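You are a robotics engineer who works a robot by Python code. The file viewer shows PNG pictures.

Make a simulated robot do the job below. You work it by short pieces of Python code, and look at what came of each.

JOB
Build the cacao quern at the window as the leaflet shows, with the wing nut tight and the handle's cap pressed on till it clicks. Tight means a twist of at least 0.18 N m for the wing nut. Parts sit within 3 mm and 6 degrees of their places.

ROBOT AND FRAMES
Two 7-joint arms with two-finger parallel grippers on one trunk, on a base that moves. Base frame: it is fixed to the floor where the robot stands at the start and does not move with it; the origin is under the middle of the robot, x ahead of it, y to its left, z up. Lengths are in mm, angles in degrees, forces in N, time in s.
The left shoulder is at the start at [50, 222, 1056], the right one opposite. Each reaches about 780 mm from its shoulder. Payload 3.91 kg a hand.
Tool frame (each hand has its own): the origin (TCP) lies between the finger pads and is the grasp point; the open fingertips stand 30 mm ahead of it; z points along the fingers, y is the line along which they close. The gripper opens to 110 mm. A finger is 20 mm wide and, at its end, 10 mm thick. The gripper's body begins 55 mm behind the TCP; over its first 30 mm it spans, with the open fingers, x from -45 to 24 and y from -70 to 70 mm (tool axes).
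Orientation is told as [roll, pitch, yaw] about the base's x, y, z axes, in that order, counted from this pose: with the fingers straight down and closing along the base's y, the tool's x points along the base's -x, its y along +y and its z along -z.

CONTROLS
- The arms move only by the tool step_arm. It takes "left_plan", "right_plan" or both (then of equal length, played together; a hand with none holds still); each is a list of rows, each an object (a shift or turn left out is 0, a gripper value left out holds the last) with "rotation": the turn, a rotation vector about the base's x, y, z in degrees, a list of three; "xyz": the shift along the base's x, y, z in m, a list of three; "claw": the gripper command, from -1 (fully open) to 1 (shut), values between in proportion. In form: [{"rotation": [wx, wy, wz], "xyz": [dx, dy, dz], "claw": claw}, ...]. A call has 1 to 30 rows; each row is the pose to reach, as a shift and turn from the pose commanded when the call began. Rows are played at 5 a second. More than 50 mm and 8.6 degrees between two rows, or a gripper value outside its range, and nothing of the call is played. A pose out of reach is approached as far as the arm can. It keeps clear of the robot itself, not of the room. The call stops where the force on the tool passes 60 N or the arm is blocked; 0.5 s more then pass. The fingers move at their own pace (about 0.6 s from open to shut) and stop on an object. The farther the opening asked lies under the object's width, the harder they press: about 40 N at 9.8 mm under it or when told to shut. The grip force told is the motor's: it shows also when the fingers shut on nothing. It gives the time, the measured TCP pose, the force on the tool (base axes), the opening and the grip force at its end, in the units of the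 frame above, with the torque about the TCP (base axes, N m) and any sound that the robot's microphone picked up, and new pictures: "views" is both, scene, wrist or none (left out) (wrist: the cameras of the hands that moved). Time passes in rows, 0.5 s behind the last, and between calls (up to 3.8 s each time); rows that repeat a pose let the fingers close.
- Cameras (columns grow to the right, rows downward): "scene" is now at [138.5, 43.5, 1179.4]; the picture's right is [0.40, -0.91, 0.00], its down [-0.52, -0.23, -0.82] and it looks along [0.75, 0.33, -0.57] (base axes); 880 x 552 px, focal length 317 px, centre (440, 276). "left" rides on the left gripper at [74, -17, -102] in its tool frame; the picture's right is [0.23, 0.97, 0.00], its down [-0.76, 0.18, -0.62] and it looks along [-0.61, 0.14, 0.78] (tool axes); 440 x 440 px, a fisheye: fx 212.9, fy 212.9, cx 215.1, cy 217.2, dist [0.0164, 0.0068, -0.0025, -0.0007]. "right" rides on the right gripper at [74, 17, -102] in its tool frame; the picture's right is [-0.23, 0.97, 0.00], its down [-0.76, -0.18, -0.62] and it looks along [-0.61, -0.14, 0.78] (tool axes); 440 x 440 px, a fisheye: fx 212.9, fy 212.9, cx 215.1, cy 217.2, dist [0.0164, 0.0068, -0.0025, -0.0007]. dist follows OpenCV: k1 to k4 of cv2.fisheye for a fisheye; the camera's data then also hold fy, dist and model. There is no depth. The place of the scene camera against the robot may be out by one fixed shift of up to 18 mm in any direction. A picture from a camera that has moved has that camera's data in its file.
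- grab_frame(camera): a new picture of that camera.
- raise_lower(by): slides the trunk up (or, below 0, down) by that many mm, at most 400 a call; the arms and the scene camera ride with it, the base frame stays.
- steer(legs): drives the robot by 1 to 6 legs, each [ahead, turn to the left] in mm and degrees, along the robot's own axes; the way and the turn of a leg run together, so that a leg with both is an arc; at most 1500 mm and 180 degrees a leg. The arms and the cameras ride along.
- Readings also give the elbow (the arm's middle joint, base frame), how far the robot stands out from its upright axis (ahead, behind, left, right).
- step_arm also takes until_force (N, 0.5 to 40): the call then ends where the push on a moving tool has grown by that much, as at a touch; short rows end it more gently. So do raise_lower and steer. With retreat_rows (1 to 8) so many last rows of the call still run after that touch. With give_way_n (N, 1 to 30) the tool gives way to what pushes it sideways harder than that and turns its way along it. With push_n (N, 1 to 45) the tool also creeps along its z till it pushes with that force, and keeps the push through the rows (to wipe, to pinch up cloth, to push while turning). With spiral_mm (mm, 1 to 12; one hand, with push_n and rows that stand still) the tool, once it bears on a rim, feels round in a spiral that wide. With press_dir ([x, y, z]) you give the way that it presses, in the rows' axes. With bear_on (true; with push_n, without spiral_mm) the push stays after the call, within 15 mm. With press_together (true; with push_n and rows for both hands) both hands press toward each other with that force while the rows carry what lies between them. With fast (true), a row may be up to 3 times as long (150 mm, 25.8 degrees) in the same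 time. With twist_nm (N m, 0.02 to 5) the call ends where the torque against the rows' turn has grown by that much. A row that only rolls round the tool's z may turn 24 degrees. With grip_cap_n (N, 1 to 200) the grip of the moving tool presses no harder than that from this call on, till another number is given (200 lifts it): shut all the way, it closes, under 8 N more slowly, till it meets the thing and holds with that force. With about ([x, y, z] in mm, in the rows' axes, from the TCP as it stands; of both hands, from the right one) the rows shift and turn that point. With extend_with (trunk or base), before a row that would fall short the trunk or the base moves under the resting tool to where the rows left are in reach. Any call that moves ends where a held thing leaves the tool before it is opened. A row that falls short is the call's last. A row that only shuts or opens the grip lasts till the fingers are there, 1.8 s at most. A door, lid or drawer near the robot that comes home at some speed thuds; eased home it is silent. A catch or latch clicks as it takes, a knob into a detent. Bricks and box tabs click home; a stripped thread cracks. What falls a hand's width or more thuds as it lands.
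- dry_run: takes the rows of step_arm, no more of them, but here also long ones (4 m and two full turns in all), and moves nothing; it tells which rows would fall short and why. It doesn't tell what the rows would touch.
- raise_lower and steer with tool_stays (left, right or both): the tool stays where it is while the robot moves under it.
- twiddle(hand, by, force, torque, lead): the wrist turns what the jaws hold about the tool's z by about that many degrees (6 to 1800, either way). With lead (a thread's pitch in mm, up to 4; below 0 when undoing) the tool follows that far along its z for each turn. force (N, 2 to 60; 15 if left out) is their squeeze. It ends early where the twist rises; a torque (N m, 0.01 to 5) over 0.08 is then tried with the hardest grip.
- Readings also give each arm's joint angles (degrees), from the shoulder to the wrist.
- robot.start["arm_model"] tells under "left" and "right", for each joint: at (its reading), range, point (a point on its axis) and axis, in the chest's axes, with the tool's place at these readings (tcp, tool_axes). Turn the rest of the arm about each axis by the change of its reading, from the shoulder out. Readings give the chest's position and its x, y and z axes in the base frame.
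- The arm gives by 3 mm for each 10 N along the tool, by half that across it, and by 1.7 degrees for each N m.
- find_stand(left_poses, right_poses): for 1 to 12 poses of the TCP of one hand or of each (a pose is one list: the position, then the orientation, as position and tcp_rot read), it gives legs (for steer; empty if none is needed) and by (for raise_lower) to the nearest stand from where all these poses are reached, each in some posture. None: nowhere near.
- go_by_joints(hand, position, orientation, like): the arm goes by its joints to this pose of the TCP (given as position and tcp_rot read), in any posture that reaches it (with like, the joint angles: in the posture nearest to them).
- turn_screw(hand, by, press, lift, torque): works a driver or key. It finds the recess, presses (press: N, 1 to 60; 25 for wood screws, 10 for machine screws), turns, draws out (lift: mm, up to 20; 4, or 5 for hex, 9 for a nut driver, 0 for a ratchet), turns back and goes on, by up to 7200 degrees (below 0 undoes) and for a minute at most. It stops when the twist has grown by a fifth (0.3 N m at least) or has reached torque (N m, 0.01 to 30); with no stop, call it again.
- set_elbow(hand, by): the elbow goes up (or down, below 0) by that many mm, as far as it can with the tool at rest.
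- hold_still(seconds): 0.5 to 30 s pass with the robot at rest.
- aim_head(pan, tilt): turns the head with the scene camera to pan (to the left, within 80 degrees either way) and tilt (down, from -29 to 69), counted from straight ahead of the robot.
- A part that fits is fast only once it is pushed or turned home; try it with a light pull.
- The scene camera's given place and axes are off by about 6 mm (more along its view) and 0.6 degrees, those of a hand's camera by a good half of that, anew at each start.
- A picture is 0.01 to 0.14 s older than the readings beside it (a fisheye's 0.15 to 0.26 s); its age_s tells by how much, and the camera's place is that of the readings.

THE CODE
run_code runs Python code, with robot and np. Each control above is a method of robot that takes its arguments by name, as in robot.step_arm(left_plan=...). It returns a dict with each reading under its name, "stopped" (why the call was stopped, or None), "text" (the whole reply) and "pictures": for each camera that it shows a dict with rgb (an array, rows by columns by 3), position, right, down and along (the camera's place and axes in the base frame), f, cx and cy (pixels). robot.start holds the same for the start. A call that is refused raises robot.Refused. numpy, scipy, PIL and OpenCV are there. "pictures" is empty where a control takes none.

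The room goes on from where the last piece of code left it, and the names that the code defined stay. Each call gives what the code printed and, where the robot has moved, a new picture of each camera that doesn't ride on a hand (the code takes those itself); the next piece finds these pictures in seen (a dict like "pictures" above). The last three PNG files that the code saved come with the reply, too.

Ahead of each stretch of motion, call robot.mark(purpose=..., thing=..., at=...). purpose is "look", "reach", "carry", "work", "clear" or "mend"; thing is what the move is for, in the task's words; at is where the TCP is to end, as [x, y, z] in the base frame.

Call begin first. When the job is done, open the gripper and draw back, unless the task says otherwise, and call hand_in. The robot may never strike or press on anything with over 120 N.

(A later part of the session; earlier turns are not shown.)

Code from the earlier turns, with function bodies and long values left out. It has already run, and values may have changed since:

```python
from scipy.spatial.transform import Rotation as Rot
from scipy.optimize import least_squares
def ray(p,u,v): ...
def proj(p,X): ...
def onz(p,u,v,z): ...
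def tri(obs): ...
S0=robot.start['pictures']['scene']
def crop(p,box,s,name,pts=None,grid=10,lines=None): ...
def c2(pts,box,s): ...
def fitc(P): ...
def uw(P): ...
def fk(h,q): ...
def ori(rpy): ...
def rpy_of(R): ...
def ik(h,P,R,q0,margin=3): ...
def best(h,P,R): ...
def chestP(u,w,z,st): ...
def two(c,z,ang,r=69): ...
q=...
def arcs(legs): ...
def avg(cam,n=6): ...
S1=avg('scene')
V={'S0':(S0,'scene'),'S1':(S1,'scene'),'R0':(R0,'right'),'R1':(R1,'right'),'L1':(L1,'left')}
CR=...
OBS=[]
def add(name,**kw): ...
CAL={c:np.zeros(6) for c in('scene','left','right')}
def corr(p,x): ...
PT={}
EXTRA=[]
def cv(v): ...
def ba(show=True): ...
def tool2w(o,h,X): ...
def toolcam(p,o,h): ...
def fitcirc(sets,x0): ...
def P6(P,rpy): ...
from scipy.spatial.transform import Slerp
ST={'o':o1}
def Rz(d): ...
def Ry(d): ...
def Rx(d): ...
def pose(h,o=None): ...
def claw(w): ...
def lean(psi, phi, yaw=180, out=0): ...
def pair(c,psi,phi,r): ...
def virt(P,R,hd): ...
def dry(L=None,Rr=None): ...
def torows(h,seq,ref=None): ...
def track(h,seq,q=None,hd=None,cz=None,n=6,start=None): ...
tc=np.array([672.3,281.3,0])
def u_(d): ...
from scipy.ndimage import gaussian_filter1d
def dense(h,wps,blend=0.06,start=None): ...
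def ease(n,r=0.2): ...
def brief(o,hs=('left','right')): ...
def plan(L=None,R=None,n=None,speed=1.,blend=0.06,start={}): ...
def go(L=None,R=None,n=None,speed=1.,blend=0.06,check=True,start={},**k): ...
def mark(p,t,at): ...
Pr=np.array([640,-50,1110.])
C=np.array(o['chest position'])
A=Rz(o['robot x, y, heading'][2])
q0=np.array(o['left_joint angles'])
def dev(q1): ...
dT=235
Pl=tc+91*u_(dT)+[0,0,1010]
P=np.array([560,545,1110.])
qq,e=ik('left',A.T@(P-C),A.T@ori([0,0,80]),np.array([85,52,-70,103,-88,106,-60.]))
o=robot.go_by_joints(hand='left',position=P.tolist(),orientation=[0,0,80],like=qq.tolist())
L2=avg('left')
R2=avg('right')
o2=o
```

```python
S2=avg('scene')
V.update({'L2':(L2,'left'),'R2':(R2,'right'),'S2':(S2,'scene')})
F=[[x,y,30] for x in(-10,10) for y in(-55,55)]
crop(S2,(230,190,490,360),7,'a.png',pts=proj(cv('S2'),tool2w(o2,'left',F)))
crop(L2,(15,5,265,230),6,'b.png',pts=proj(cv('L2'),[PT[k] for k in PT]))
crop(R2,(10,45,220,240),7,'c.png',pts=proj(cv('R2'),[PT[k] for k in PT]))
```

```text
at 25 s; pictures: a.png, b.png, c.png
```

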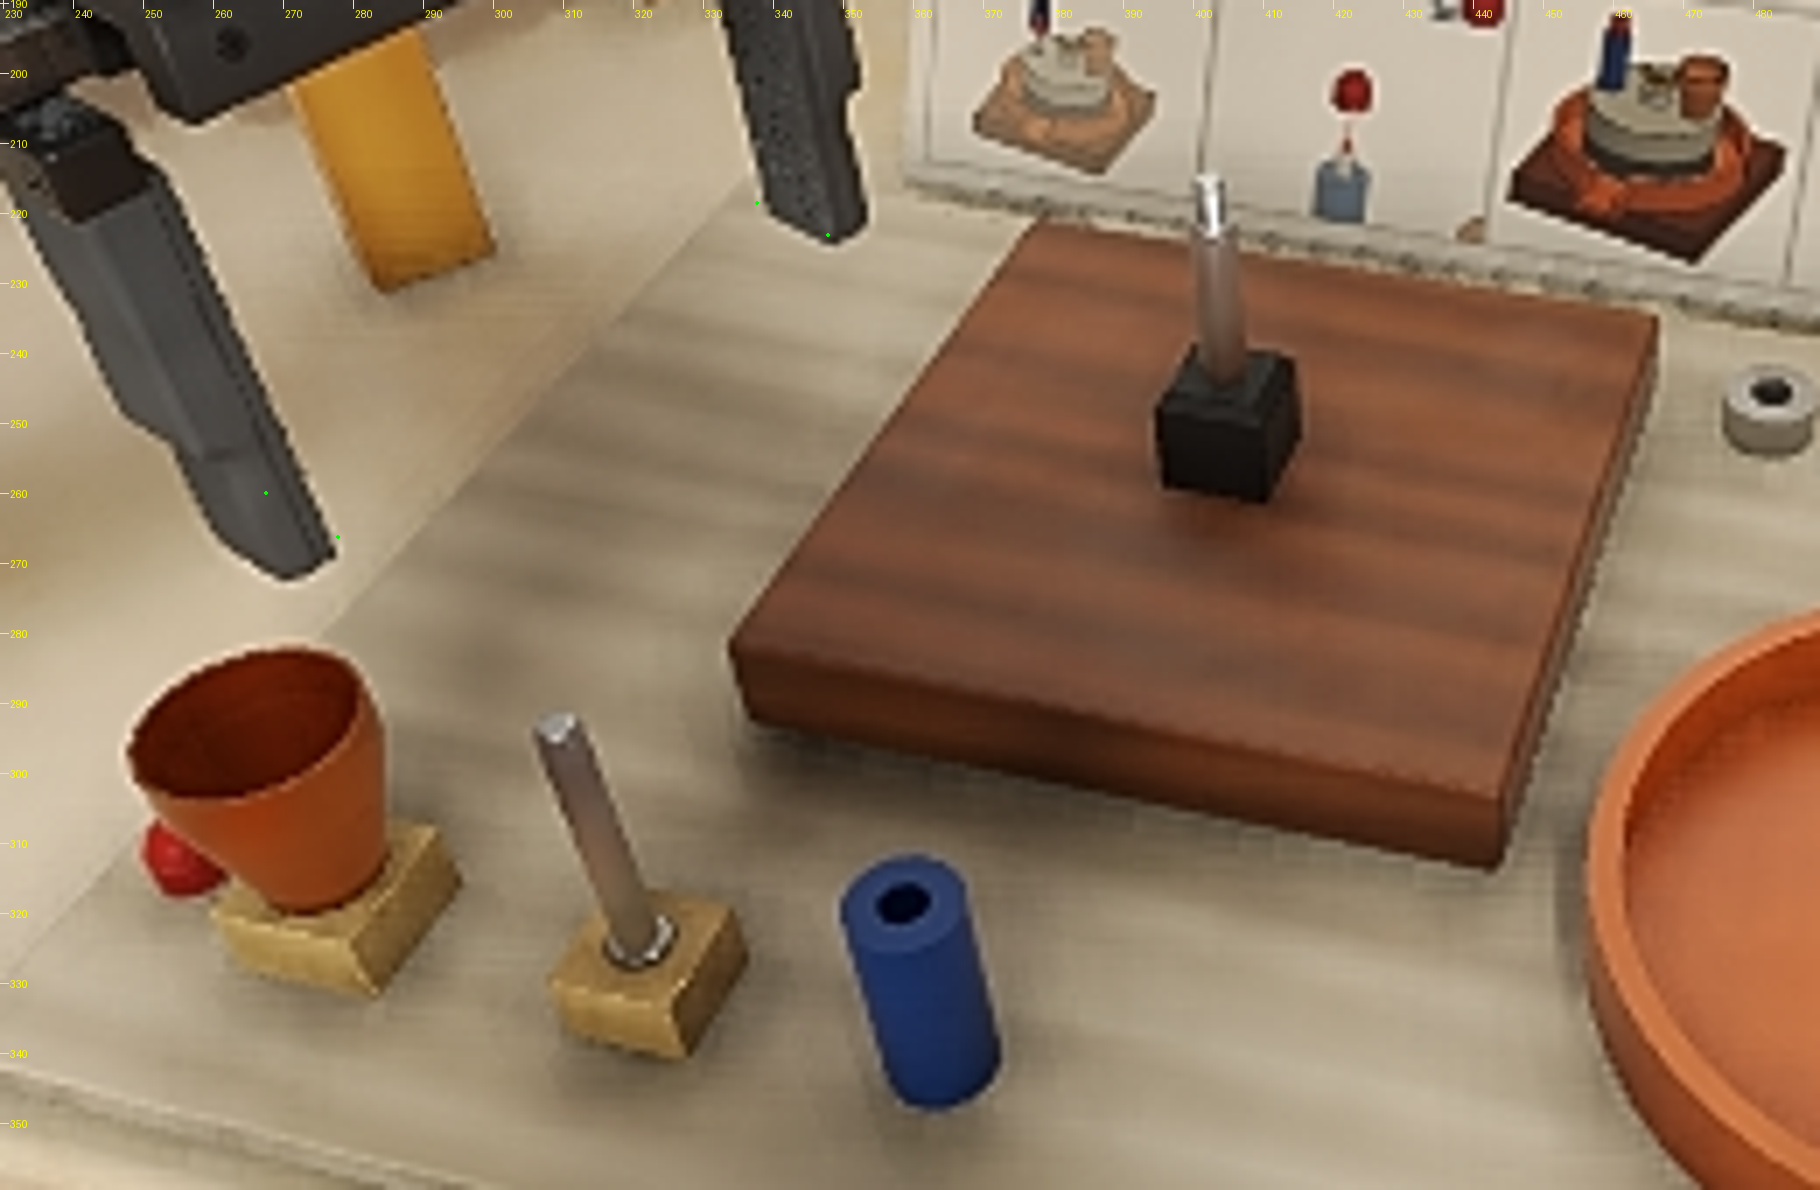

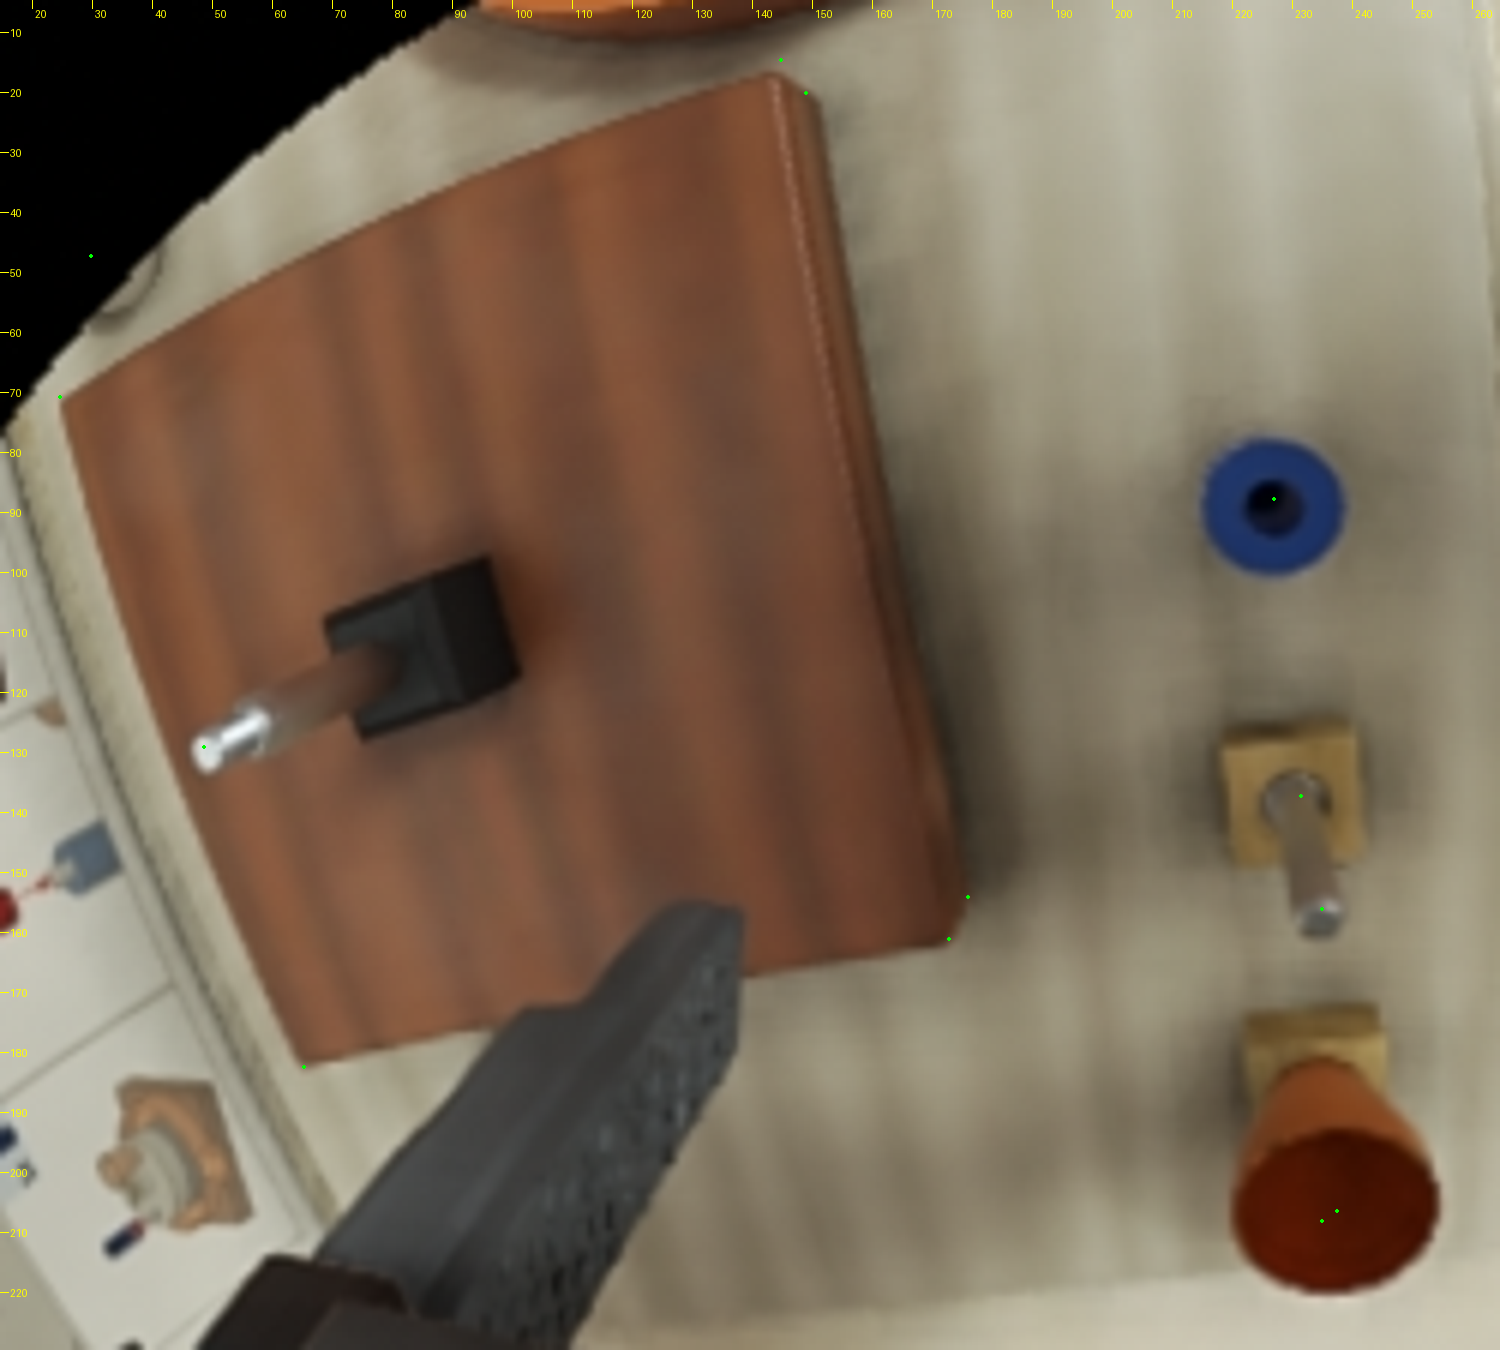

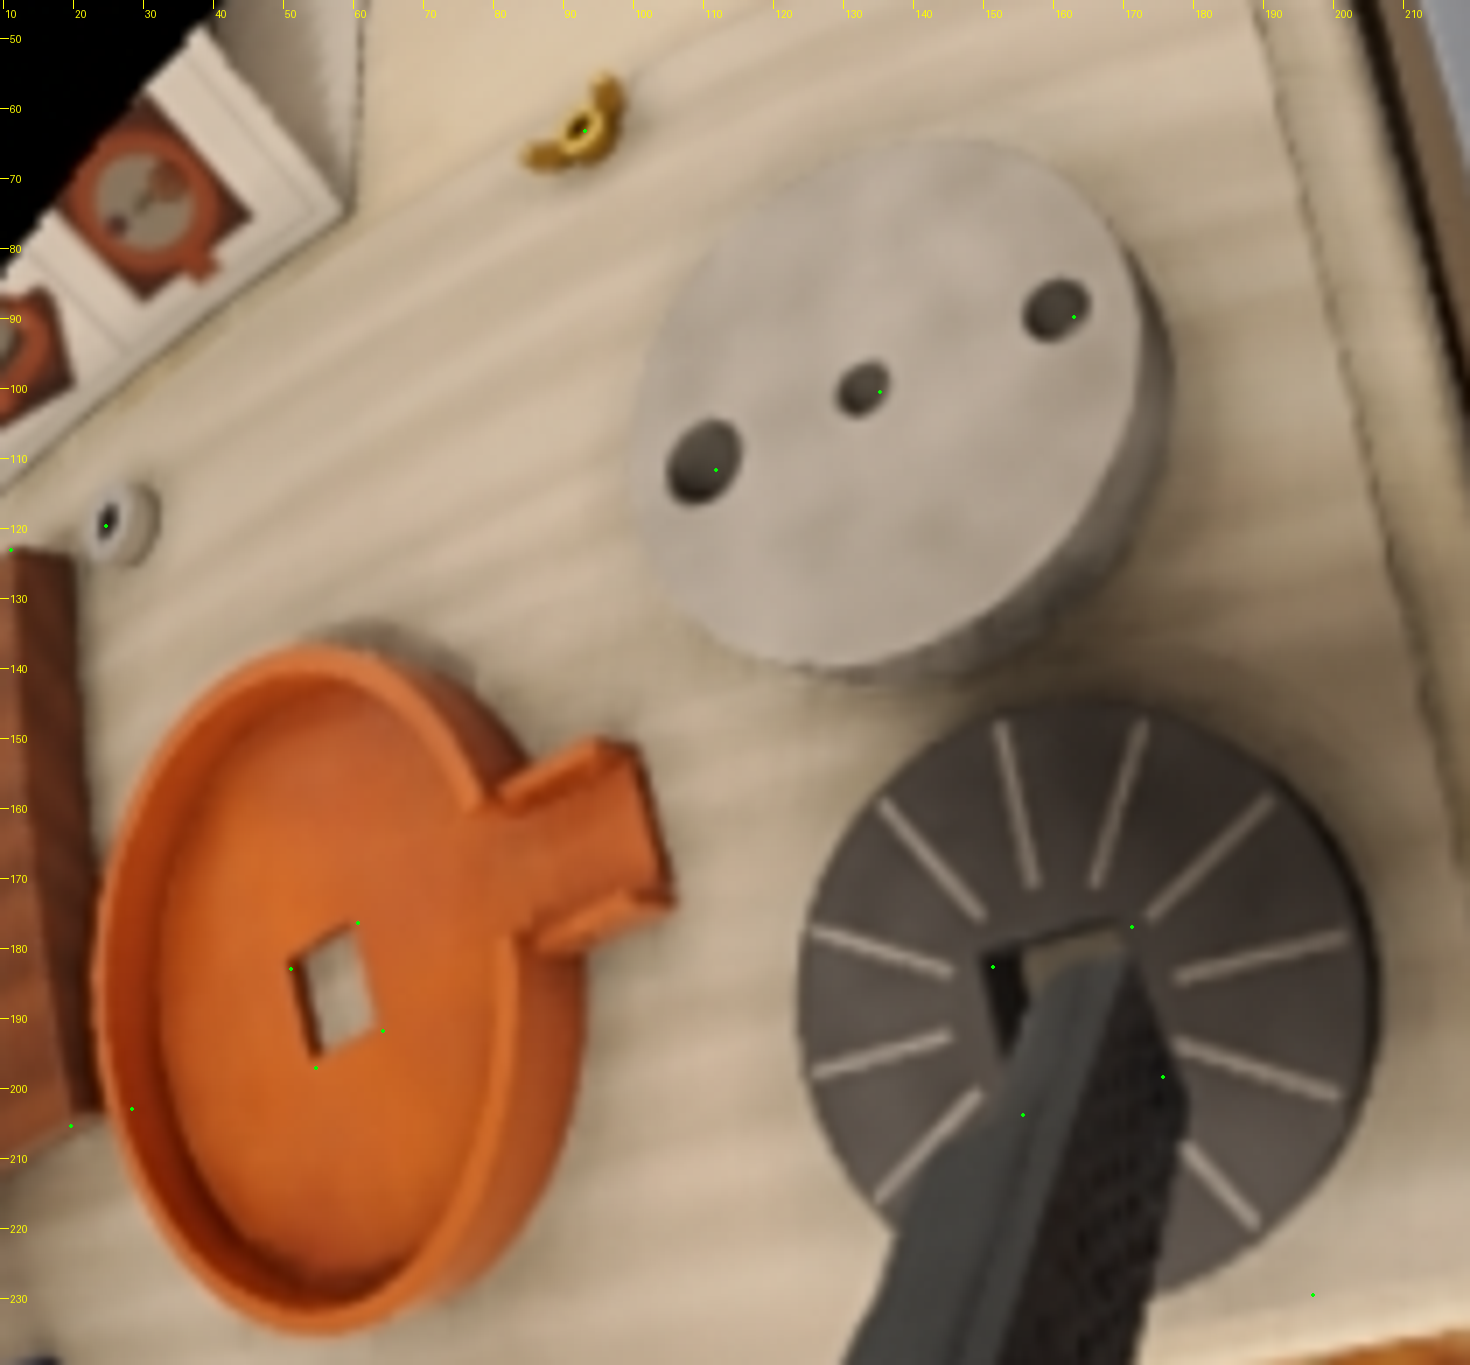

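```python
S0['hd']=0.;S1['hd']=12.8;S2['hd']=12.8
CAL['scene']=np.r_[CAL['scene'],0,0,0]
def corr(p,x):
    B=np.array([p['right'],p['down'],p['along']]).T
    U,_,Wt=np.linalg.svd(B);B=U@Wt
    B2=B@Rot.from_rotvec(np.radians(x[3:6])).as_matrix();q=dict(p)
    q['position']=np.array(p['position'])+B@x[:3]+(Rz(p['hd'])@x[6:9] if len(x)>6 else 0);q['right'],q['down'],q['along']=B2.T;return q
KNOWN=[];VD={}
def cv(v):
    x=CAL[V[v][1]].copy();x[:6]+=VD.get(v,0);return corr(V[v][0],x)
def ba(show=True):
    names=sorted({n for n,_,_ in OBS});sl={'scene':slice(0,9),'left':slice(9,15),'right':slice(15,21)};vs=list(V)
    x0=[CAL[c] for c in sl]+[VD.get(v,np.zeros(6)) for v in vs]
    for n in names: x0.append(PT[n] if n in PT else tri([(cv(v),*uv) for m,v,uv in OBS if m==n])[0])
    x0=np.concatenate(x0);k=21+6*len(vs)
    byv={v:([names.index(n) for n,w,_ in OBS if w==v],np.array([uv for n,w,uv in OBS if w==v])) for v in vs}
    def f(x):
        P=x[k:].reshape(-1,3);res=[]
        for i,v in enumerate(vs):
            c=x[sl[V[v][1]]].copy();c[:6]+=x[21+6*i:27+6*i];p=corr(V[v][0],c)
            if byv[v][0]: res.append(((proj(p,P[byv[v][0]])-byv[v][1])/0.45).ravel())
            for w,X,uv in KNOWN:
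                if w==v: res.append(((proj(p,X)-uv)/0.7).ravel())
        res.append(x[:21]/np.array([4,4,6,.5,.5,.5,9,9,9]+[2,2,3,.3,.3,.3]*2))
        res.append(x[21:k]/np.tile([.5,.5,.5,.07,.07,.07],len(vs)))
        D=dict(zip(names,P));C={c:x[sl[c]] for c in sl}
        for e in EXTRA: res.append(np.atleast_1d(e(D,C)))
        return np.concatenate(res)
    s=least_squares(f,x0,loss='soft_l1',f_scale=2,x_scale='jac',max_nfev=15);x=s.x
    for c in sl: CAL[c]=x[sl[c]]
    for i,v in enumerate(vs): VD[v]=x[21+6*i:27+6*i]
    sd=np.sqrt(np.diag(np.linalg.pinv(s.jac.T@s.jac)))
    for i,n in enumerate(names): PT[n]=x[k+3*i:k+3*i+3]
    print({c:CAL[c].round(2) for c in sl},'rms',np.sqrt(np.mean(s.fun**2)).round(2))
    for i,n in enumerate(names):
        if show is True or n in show: print(n,PT[n].round(1),sd[k+3*i:k+3*i+3].round(1),max(np.abs(proj(cv(v),PT[n])[0]-uv).max() for m,v,uv in OBS if m==n).round(1))
CR.update({'S2':('S2',(230,190),7),'L2':('L2',(15,5),6),'R2':('R2',(10,45),7)})
add('bFLt',S2=(728,646),L2=(948,944));add('bFRt',S2=(1499,800),L2=(773,70));add('bBRt',S2=(1659,315),L2=(60,402),R2=(13,545));add('bBLt',S2=(1037,220),L2=(300,1068))
add('bFLb',S2=(750,722),L2=(968,897));add('bFRb',S2=(1499,870),L2=(820,100))
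add('blue',S2=(904,903),L2=(1274,508));add('pintop',S2=(558,727),L2=(1320,918));add('pincollar',S2=(641,938),L2=(1296,803));add('post',S2=(1208,178),L2=(207,754));add('hop',S2=(246,724),L2=(1335,1211))
add('spacer',S2=(1772,391),R2=(107,521));add('nut',R2=(579,128));add('gC',R2=(863,388));add('gBig',R2=(704,461));add('gSm',R2=(1056,310))
add('tBL',R2=(288,961));add('tBR',R2=(355,921));add('tFR',R2=(378,1021));add('tFL',R2=(315,1060));add('kBL',R2=(978,951));add('kBR',R2=(1120,914))
add('blkFRb',S2=(1268,504),L2=(490,554),S1b=(1143,381),S0b=(1210,403));add('blkFLb',S2=(1162,489),L2=(521,678),S1b=(1052,366),S0b=(1121,397))
add('blkFRt',S2=(1266,424),L2=(433,578),S1b=(1141,312));add('blkFLt',S2=(1155,408),L2=(464,703),S1b=(1046,299))
KNOWN.append(('S2',tool2w(o2,'left',[[10,55,30],[10,-55,30],[-10,-55,30]]),np.array(c2([(337,553),(833,245),(765,213)],(230,190),7))))
ba()
print('base centre',np.mean([PT[k] for k in('bFLt','bFRt','bBRt','bBLt')],0),'tray hole',np.mean([PT[k] for k in('tFL','tFR','tBR','tBL')],0))
def sq(ks):
    FL,FR,BR,BL=[PT[k] for k in ks];v=(BL-FL)+(BR-FR);w=(FL-FR)+(BL-BR)
    return np.degrees(np.arctan2(v[1],v[0])).round(1),(np.degrees(np.arctan2(w[1],w[0]))-90).round(1),(np.linalg.norm(v)/2).round(1),(np.linalg.norm(w)/2).round(1)
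print(sq(('bFLt','bFRt','bBRt','bBLt')),sq(('tFL','tFR','tBR','tBL')),sq(('kFL','kFR','kBR','kBL')))
```

```text
{'scene': array([-0.19, -0.63,  6.48, -0.03, -0.29, -0.72,  1.02, -2.11, -8.49]), 'left': array([ 0.74,  2.51,  1.43,  0.18,  0.15, -0.25]), 'right': array([ 1.48, -1.01,  3.55, -0.17,  0.33,  0.2 ])} rms 0.71
bBLt [809.4 626.4 939.5] [1.3 1.2 1. ] 0.4
bBRt [844.  432.1 939.5] [1.1 0.8 1. ] 0.7
bFLb [614.8 590.8 913.6] [0.9 1.1 1.3] 0.7
bFLt [615.7 591.7 939.5] [0.8 0.9 1. ] 0.3
bFRb [649.8 397.2 913.9] [0.9 0.7 1.2] 1.2
bFRt [650.  396.9 939.5] [0.8 0.6 1. ] 1.1
blkFLb [712.3 523.9 941.6] [1.2 0.9 1.4] 0.4
blkFLt [712.  522.8 968.5] [1.5 1.  1.9] 0.3
blkFRb [716.8 494.2 942.4] [1.1 0.9 1.4] 0.5
blkFRt [717.5 494.7 967.8] [1.7 1.  1.9] 1.0
blue [549.9 488.  965.3] [0.6 0.7 1. ] 0.4
drTR [564.5  24.  804.8] [1.1 0.9 1.9] 1.4
gBig [785.6 129.1 938.9] [1.  0.7 1.3] 0.2
gC [794.6  87.2 939. ] [1.1 0.7 1.4] 0.3
gSm [804.1  41.3 939.4] [1.2 0.7 1.5] 0.3
hop [524.  635.9 978.4] [0.7 1.  1.1] 0.5
kBL [664.9  63.6 935.4] [0.8 0.7 1.2] 0.9
kBR [670.7  32.1 935.5] [0.8 0.7 1.2] 0.8
kFL [632.8  58.9 935.4] [1.  0.7 1.2] 0.4
kFR [639.3  27.2 935.5] [0.9 0.7 1.2] 0.3
knob [486.3 293.7 719.3] [1.1 1.  2.1] 0.8
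leafTL [1008.4  747.1 1161.4] [6.4 4.9 1.7] 0.1
leafTR [1084.   333.3 1160.5] [5.3 1.4 1.6] 0.0
nut [911.1 193.6 919.1] [1.5 0.9 1.6] 0.2
pincollar [537.6 556.4 931.2] [0.7 0.8 1.2] 1.8
pintop [537.9 556.7 998.9] [0.6 0.8 1. ] 0.3
post [ 731.2  512.5 1028.6] [1.2 0.8 1.2] 0.5
red [518.3 681.8 918.4] [1.2 1.9 1.6] 0.4
spacer [844.3 394.9 922.9] [1.4 1.  1.4] 0.4
tBL [686.3 301.6 916.3] [0.9 0.8 1.1] 0.8
tBR [695.1 270.5 916.3] [0.9 0.7 1.1] 0.5
tFL [657.  293.6 916.2] [0.8 0.7 1.1] 0.4
tFR [665.2 263.  916.3] [0.8 0.7 1.1] 0.4
base centre [729.75667305 511.79048472 939.52378308] tray hole [675.88530803 282.16438096 916.27478014]
(np.float64(10.2), np.float64(10.0), np.float64(197.0), np.float64(197.6)) (np.float64(14.7), np.float64(15.4), np.float64(30.7), np.float64(32.0)) (np.float64(8.6), np.float64(11.0), np.float64(32.1), np.float64(32.2))
at 25 s; pictures: none, as the robot has not moved
```

```python
tc=np.array([675.5,282.5,0]);pc=np.array([730.3,512.0,0]);dT=230
Pl=tc+91*u_(dT)+[0,0,992]
mark('reach','orange tray',Pl-[0,0,42])
o=go(L=[(Pl+[-5,20,70],ori([0,0,dT-96]),40),(Pl,ori([0,0,dT-90]),36)],blend=0.1)
L3=avg('left');o3=o;V['L3']=(L3,'left')
def circ(c,r,z,n=72): return np.array([[c[0]+r*np.cos(t),c[1]+r*np.sin(t),z] for t in np.linspace(0,2*np.pi,n+1)])
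p=cv('L3')
crop(L3,(20,20,320,300),5,'a.png',pts=np.vstack([proj(p,[PT[k] for k in PT]),proj(p,circ(tc,95,939)),proj(p,circ(tc,88,939))]))
```

```text
t 28.1 stopped None base [191.5, 207.8, 12.8] chest z 1233.5
  left [614.7, 213.4, 992.7] [-0.2, 0.1, 139.7] F [0.0, 1.0, 0.4] T [-0.01, 0.02, 0.01] w 36.0 g 0.0 q [  79.   -2.  -86.   78. -102.   92.   27.]
  >> left joints allow a turn about the tool's z of: [200.0, -150.0]
at 28 s; pictures: scene, a.png
```

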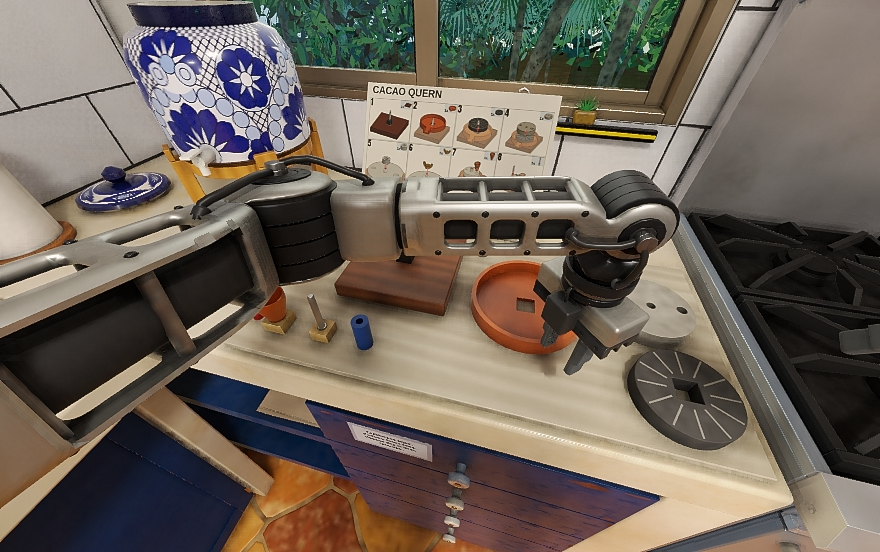

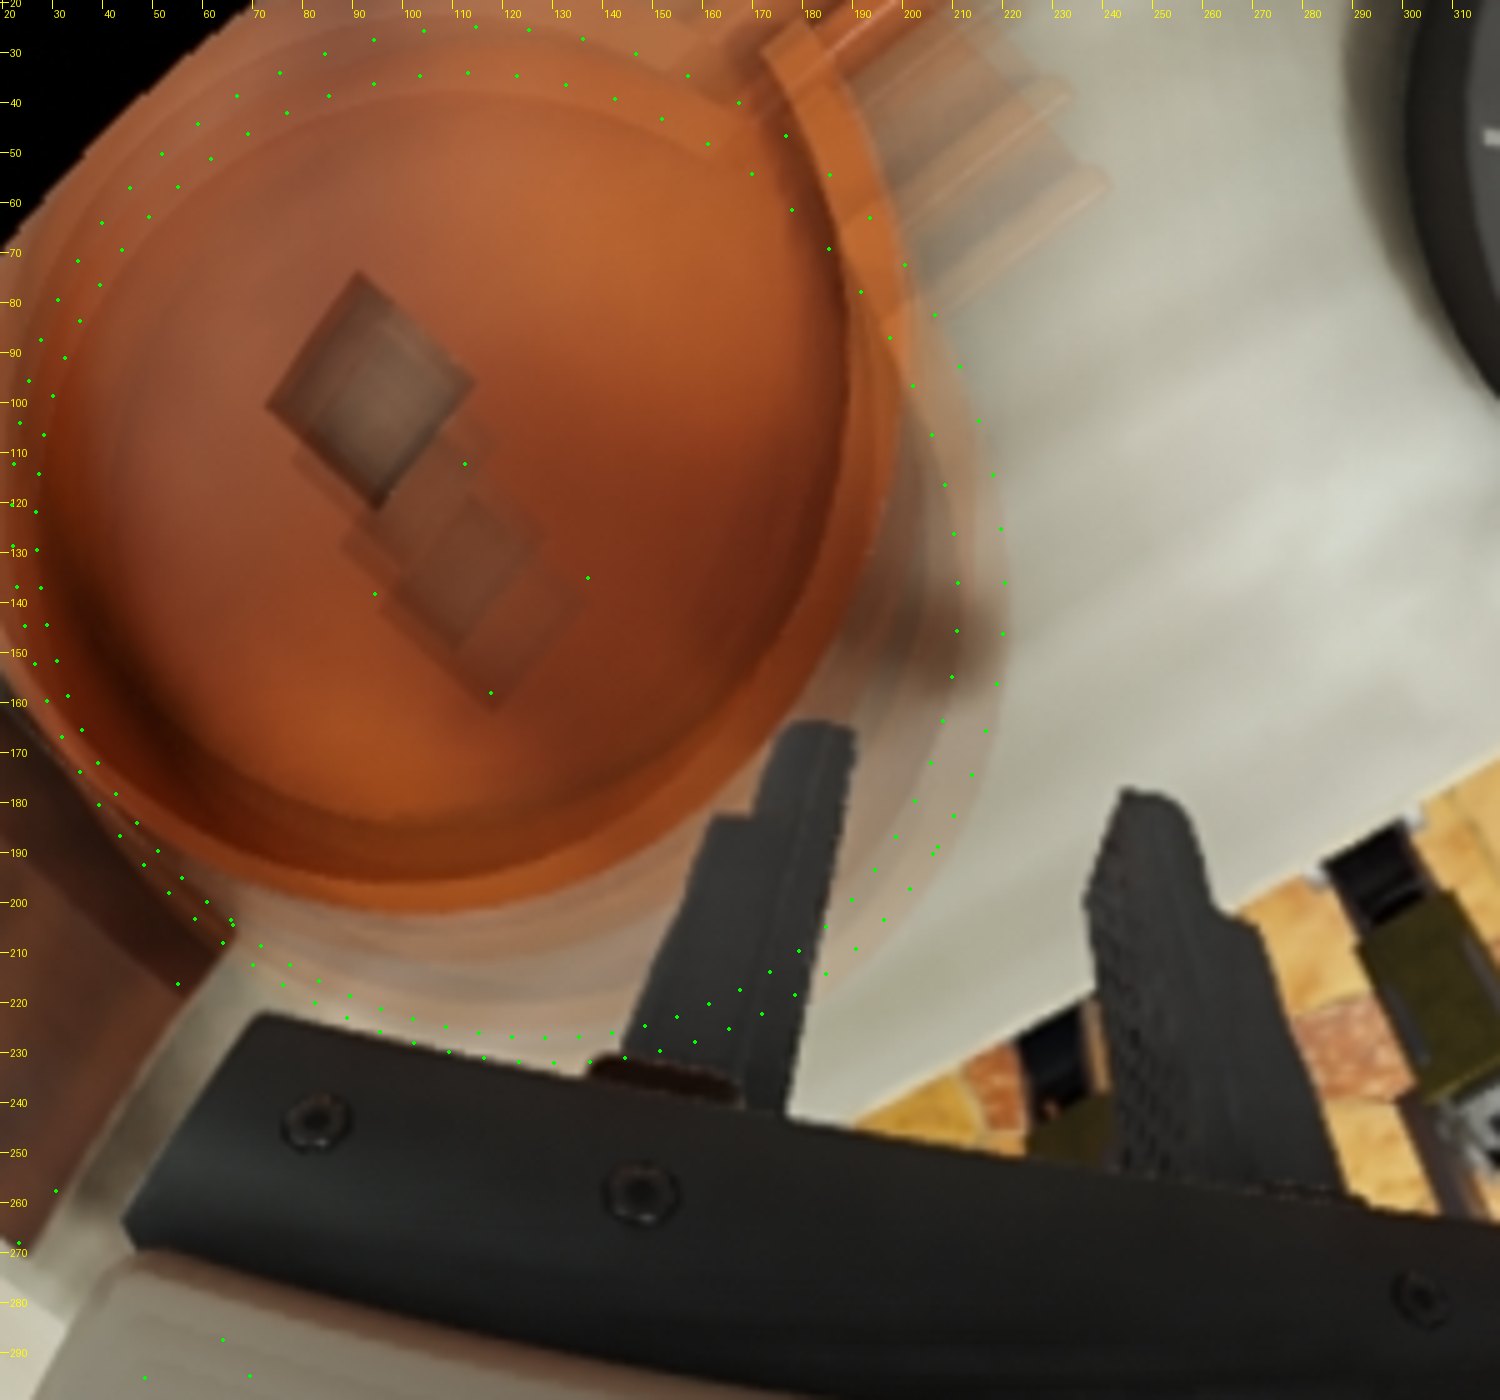

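```python
L3=avg('left',4);R3=avg('right',4);V['L3']=(L3,'left');V['R3']=(R3,'right')
p=cv('L3')
crop(L3,(0,0,330,280),5,'a.png',pts=np.vstack([proj(p,[PT[k] for k in PT])]))
crop(R3,(10,45,220,240),7,'b.png',pts=proj(cv('R3'),[PT[k] for k in PT]))
```

```text
at 28 s; pictures: a.png, b.png
```

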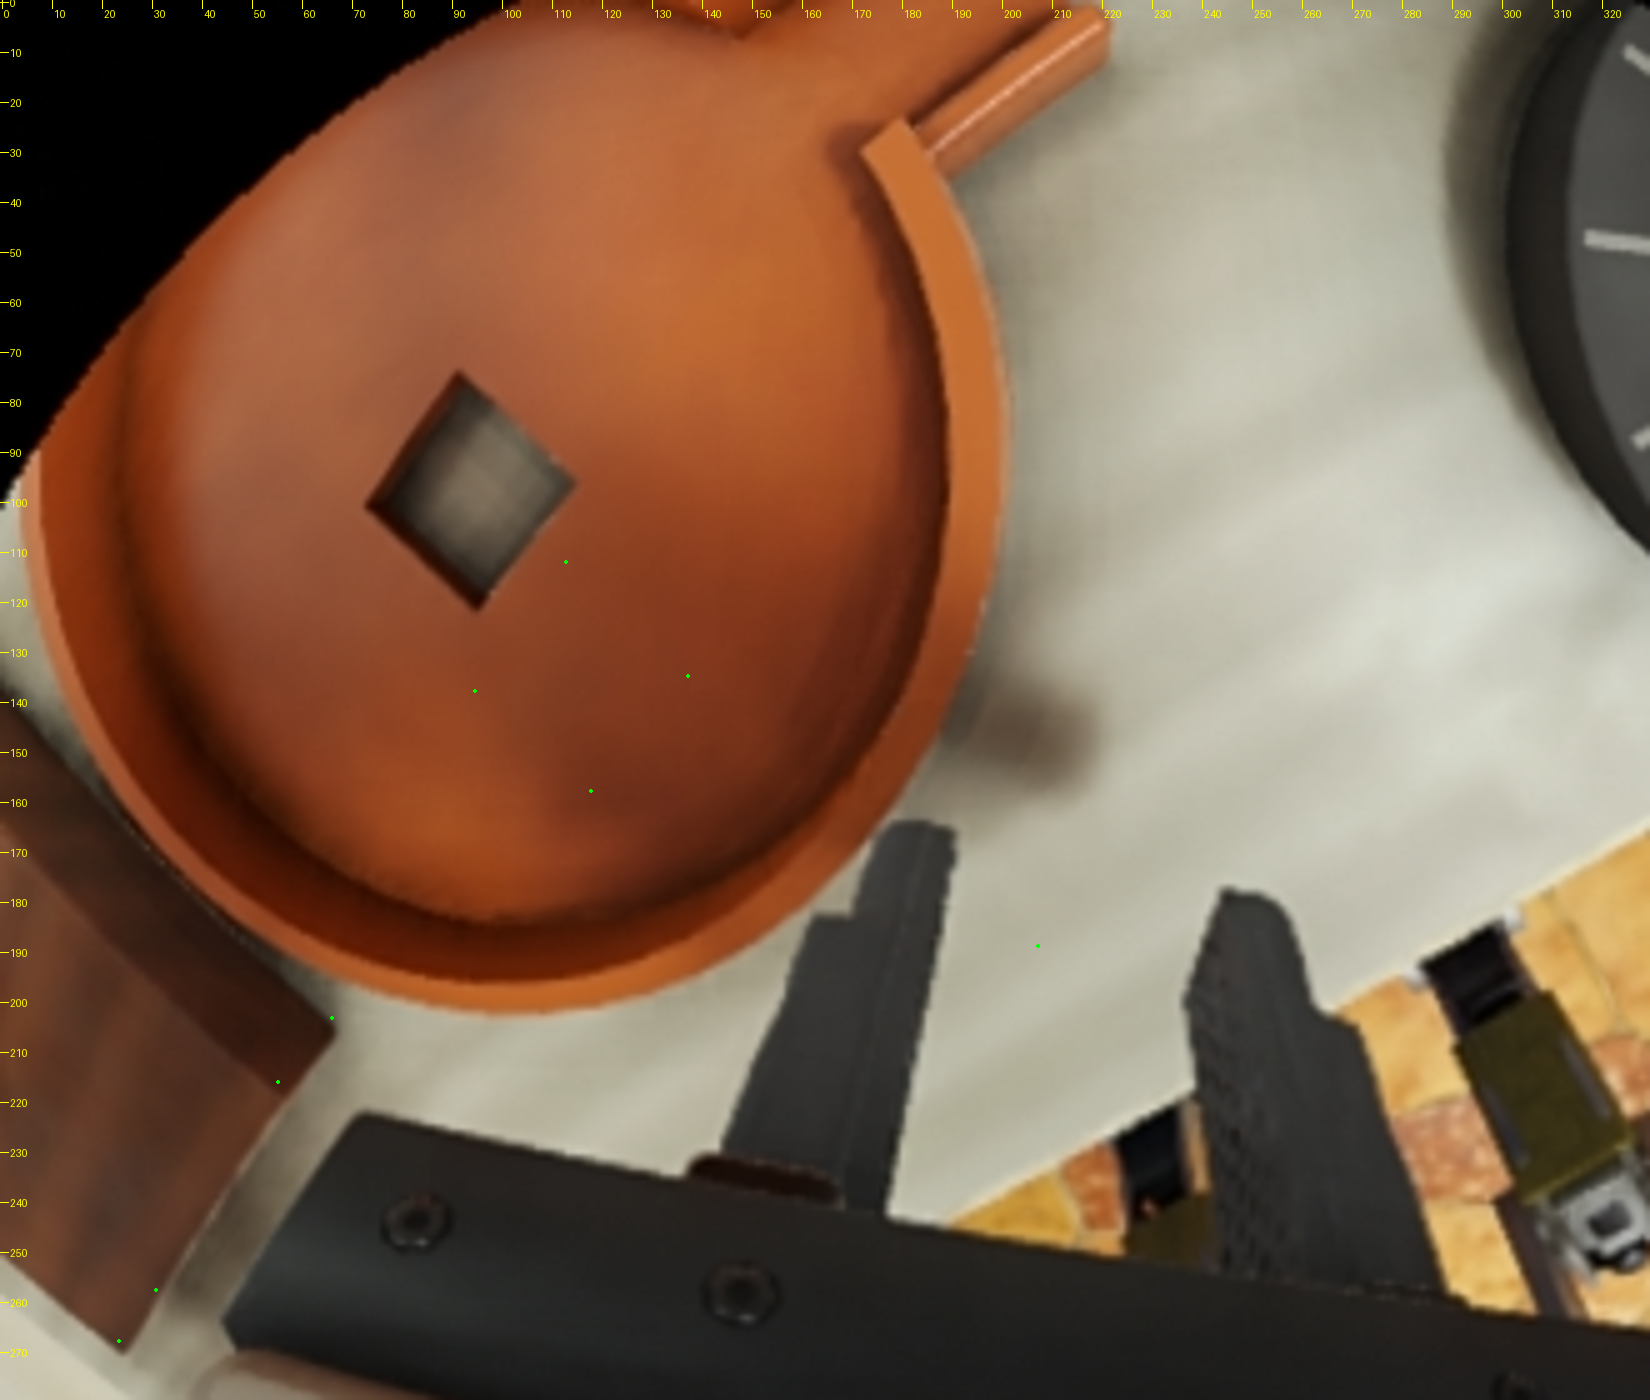

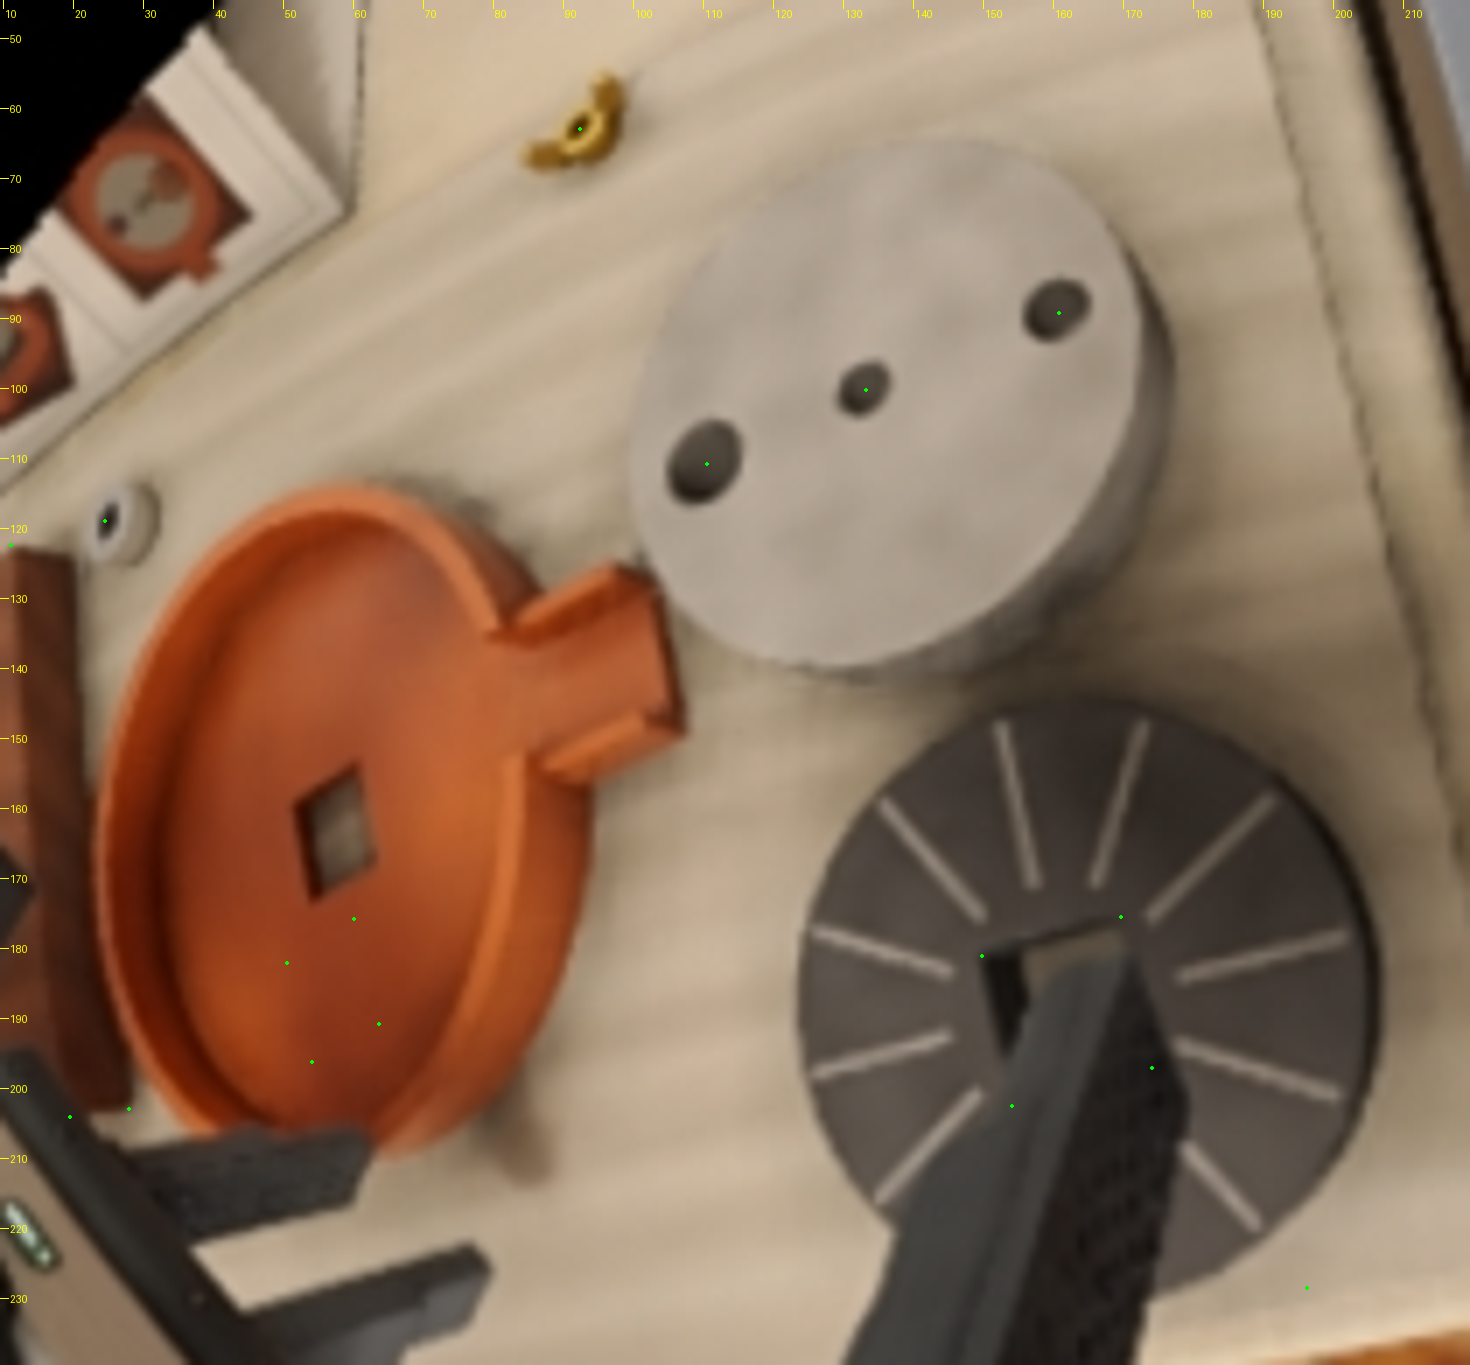

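```python
CR.update({'L3':('L3',(0,0),5),'R3':('R3',(10,45),7)})
add('uBL',L3=(363,506),R3=(291,805));add('uBR',L3=(458,370),R3=(360,761));add('uFR',L3=(577,483),R3=(380,860));add('uFL',L3=(479,613),R3=(313,904))
add('bFRb',L3=(336,1030),R3=(133,1108));add('bFRt',L3=(283,1095));add('gC',R3=(863,388));add('gBig',R3=(704,461));add('gSm',R3=(1056,310));add('nut',R3=(579,128));add('spacer',R3=(107,521))
EXTRA.append(lambda D,C:np.array([D[k][2]-D['tBL'][2] for k in('uBL','uBR','uFR','uFL')])/0.2)
ba(show=['uBL','uBR','uFR','uFL','post','gC','kBL','bFRt','bFRb'])
print(np.mean([PT[k] for k in('uFL','uFR','uBR','uBL')],0),sq(('uFL','uFR','uBR','uBL')))
from scipy.ndimage import map_coordinates,gaussian_filter
def efit(views,model,x0,free=None,rad=(3,2,1.5),thr=4,masks=None,prior=None,verbose=True):
    # model(x)-> list of 3D polylines; fits to strongest nearby edges
    x=np.array(x0,float);free=list(range(len(x))) if free is None else free
    ims=[gaussian_filter(p['rgb'].astype(float),(0.6,0.6,0)) for p in views]
    for R_ in rad:
        T=[]
        for vi,(p,im) in enumerate(zip(views,ims)):
            Ls=model(x);uv=np.vstack([proj(p,L) for L in Ls]);tg=np.vstack([np.gradient(proj(p,L),axis=0) for L in Ls])
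            n=np.c_[-tg[:,1],tg[:,0]];n/=np.linalg.norm(n,axis=1)[:,None]+1e-9
            s=np.arange(-R_-.5,R_+.51,.25);Q=uv[:,None]+n[:,None]*s[None,:,None]
            I=np.stack([map_coordinates(im[...,c],[Q[...,1],Q[...,0]],order=1,mode='nearest') for c in range(3)],-1)
            G=np.linalg.norm(I[:,4:]-I[:,:-4],axis=2);ss=s[2:-2];G2=gaussian_filter1d(G,1.2,axis=1);j=G2.argmax(1)
            ok=(G2.max(1)>thr)&(j>0)&(j<len(ss)-1)&(uv[:,0]>4)&(uv[:,1]>4)&(uv[:,0]<im.shape[1]-4)&(uv[:,1]<im.shape[0]-4)
            if 'dist' in p: ok&=np.hypot(uv[:,0]-p['cx'],uv[:,1]-p['cy'])<238
            if masks and masks[vi]: ok&=masks[vi](uv)
            T.append((ok,uv+n*ss[j][:,None],n))
        def f(y):
            xx=x.copy();xx[free]=y;M=np.vstack(model(xx))
            r=[((proj(p,M)-t)*n).sum(1)[ok] for p,(ok,t,n) in zip(views,T)]
            if prior: r.append(prior(xx))
            return np.concatenate(r)
        s=least_squares(f,x[free],loss='cauchy',f_scale=0.5);x[free]=s.x
    if verbose: print('fit',x.round(2),'n',[int(t[0].sum()) for t in T],'mad',np.median(np.abs(s.fun)).round(2))
    return x
def arc(r,z,a0=0,a1=360,n=None):
    t=np.radians(np.linspace(a0,a1,n or max(8,int(abs(a1-a0)/4))));return np.c_[r*np.cos(t),r*np.sin(t),np.full(len(t),float(z))]
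def sqr(s,z,n=8):
    c=np.array([[1,1],[-1,1],[-1,-1],[1,-1],[1,1]])*s/2;t=np.linspace(.15,.85,n)[:,None]
    return [np.c_[c[i]*(1-t)+c[i+1]*t,np.full(n,float(z))] for i in range(4)]
def place(Ls,x): 
    R=Rot.from_euler('zxy',[x[5],x[3],x[4]],degrees=True).as_matrix();return [L@R.T+x[:3] for L in Ls]
def trayM(x): return place([arc(x[6],x[8],14,346),arc(x[7],x[8],14,346)]+sqr(x[9],0),x)  # origin: floor top, +x = spout
hc=np.mean([PT[k] for k in('uFL','uFR','uBR','uBL')],0)
xt=efit([cv('L3'),cv('R3')],trayM,[*hc,0,0,-75,95,88,23,32],free=[0,1,2,5,6,7,8,9],rad=(3,2,1.5,1.5))
def ov(p,Ls,box,s,name): return crop(p,box,s,name,pts=np.vstack([proj(p,L) for L in Ls]))
ov(cv('L3'),trayM(xt),(0,0,260,230),5,'a.png');ov(cv('R3'),trayM(xt),(10,100,130,220),8,'b.png')
```

```text
{'scene': array([ 0.27, -0.58,  7.43, -0.02, -0.26, -0.77,  0.11, -1.62, -7.38]), 'left': array([ 0.89,  2.4 ,  0.73,  0.2 ,  0.12, -0.22]), 'right': array([ 1.71, -0.93,  3.  , -0.23,  0.27,  0.14])} rms 0.7
bFRb [648.9 396.6 915.1] [0.6 0.6 0.9] 1.1
bFRt [649.1 396.4 940.8] [0.6 0.6 0.8] 1.0
gC [793.6  87.4 940.7] [0.8 0.6 1.3] 0.4
kBL [664.4  63.7 936.8] [0.7 0.6 1.1] 0.9
post [ 730.2  511.8 1029.6] [1.2 0.8 1.1] 0.5
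uBL [730.5 297.3 917.5] [0.7 0.9 1. ] 0.1
uBR [737.6 266.2 917.5] [0.7 0.8 1. ] 0.1
uFL [699.5 289.4 917.5] [0.7 0.8 1. ] 0.4
uFR [707.3 259.  917.5] [0.7 0.7 1. ] 0.8
[718.71926504 277.96164653 917.50424428] (np.float64(13.9), np.float64(13.6), np.float64(31.6), np.float64(31.6))
fit [718.58 276.85 919.21   0.     0.   -77.14  94.66  87.56  22.48  31.34] n [138, 152] mad 0.24
at 28 s; pictures: a.png, b.png
```

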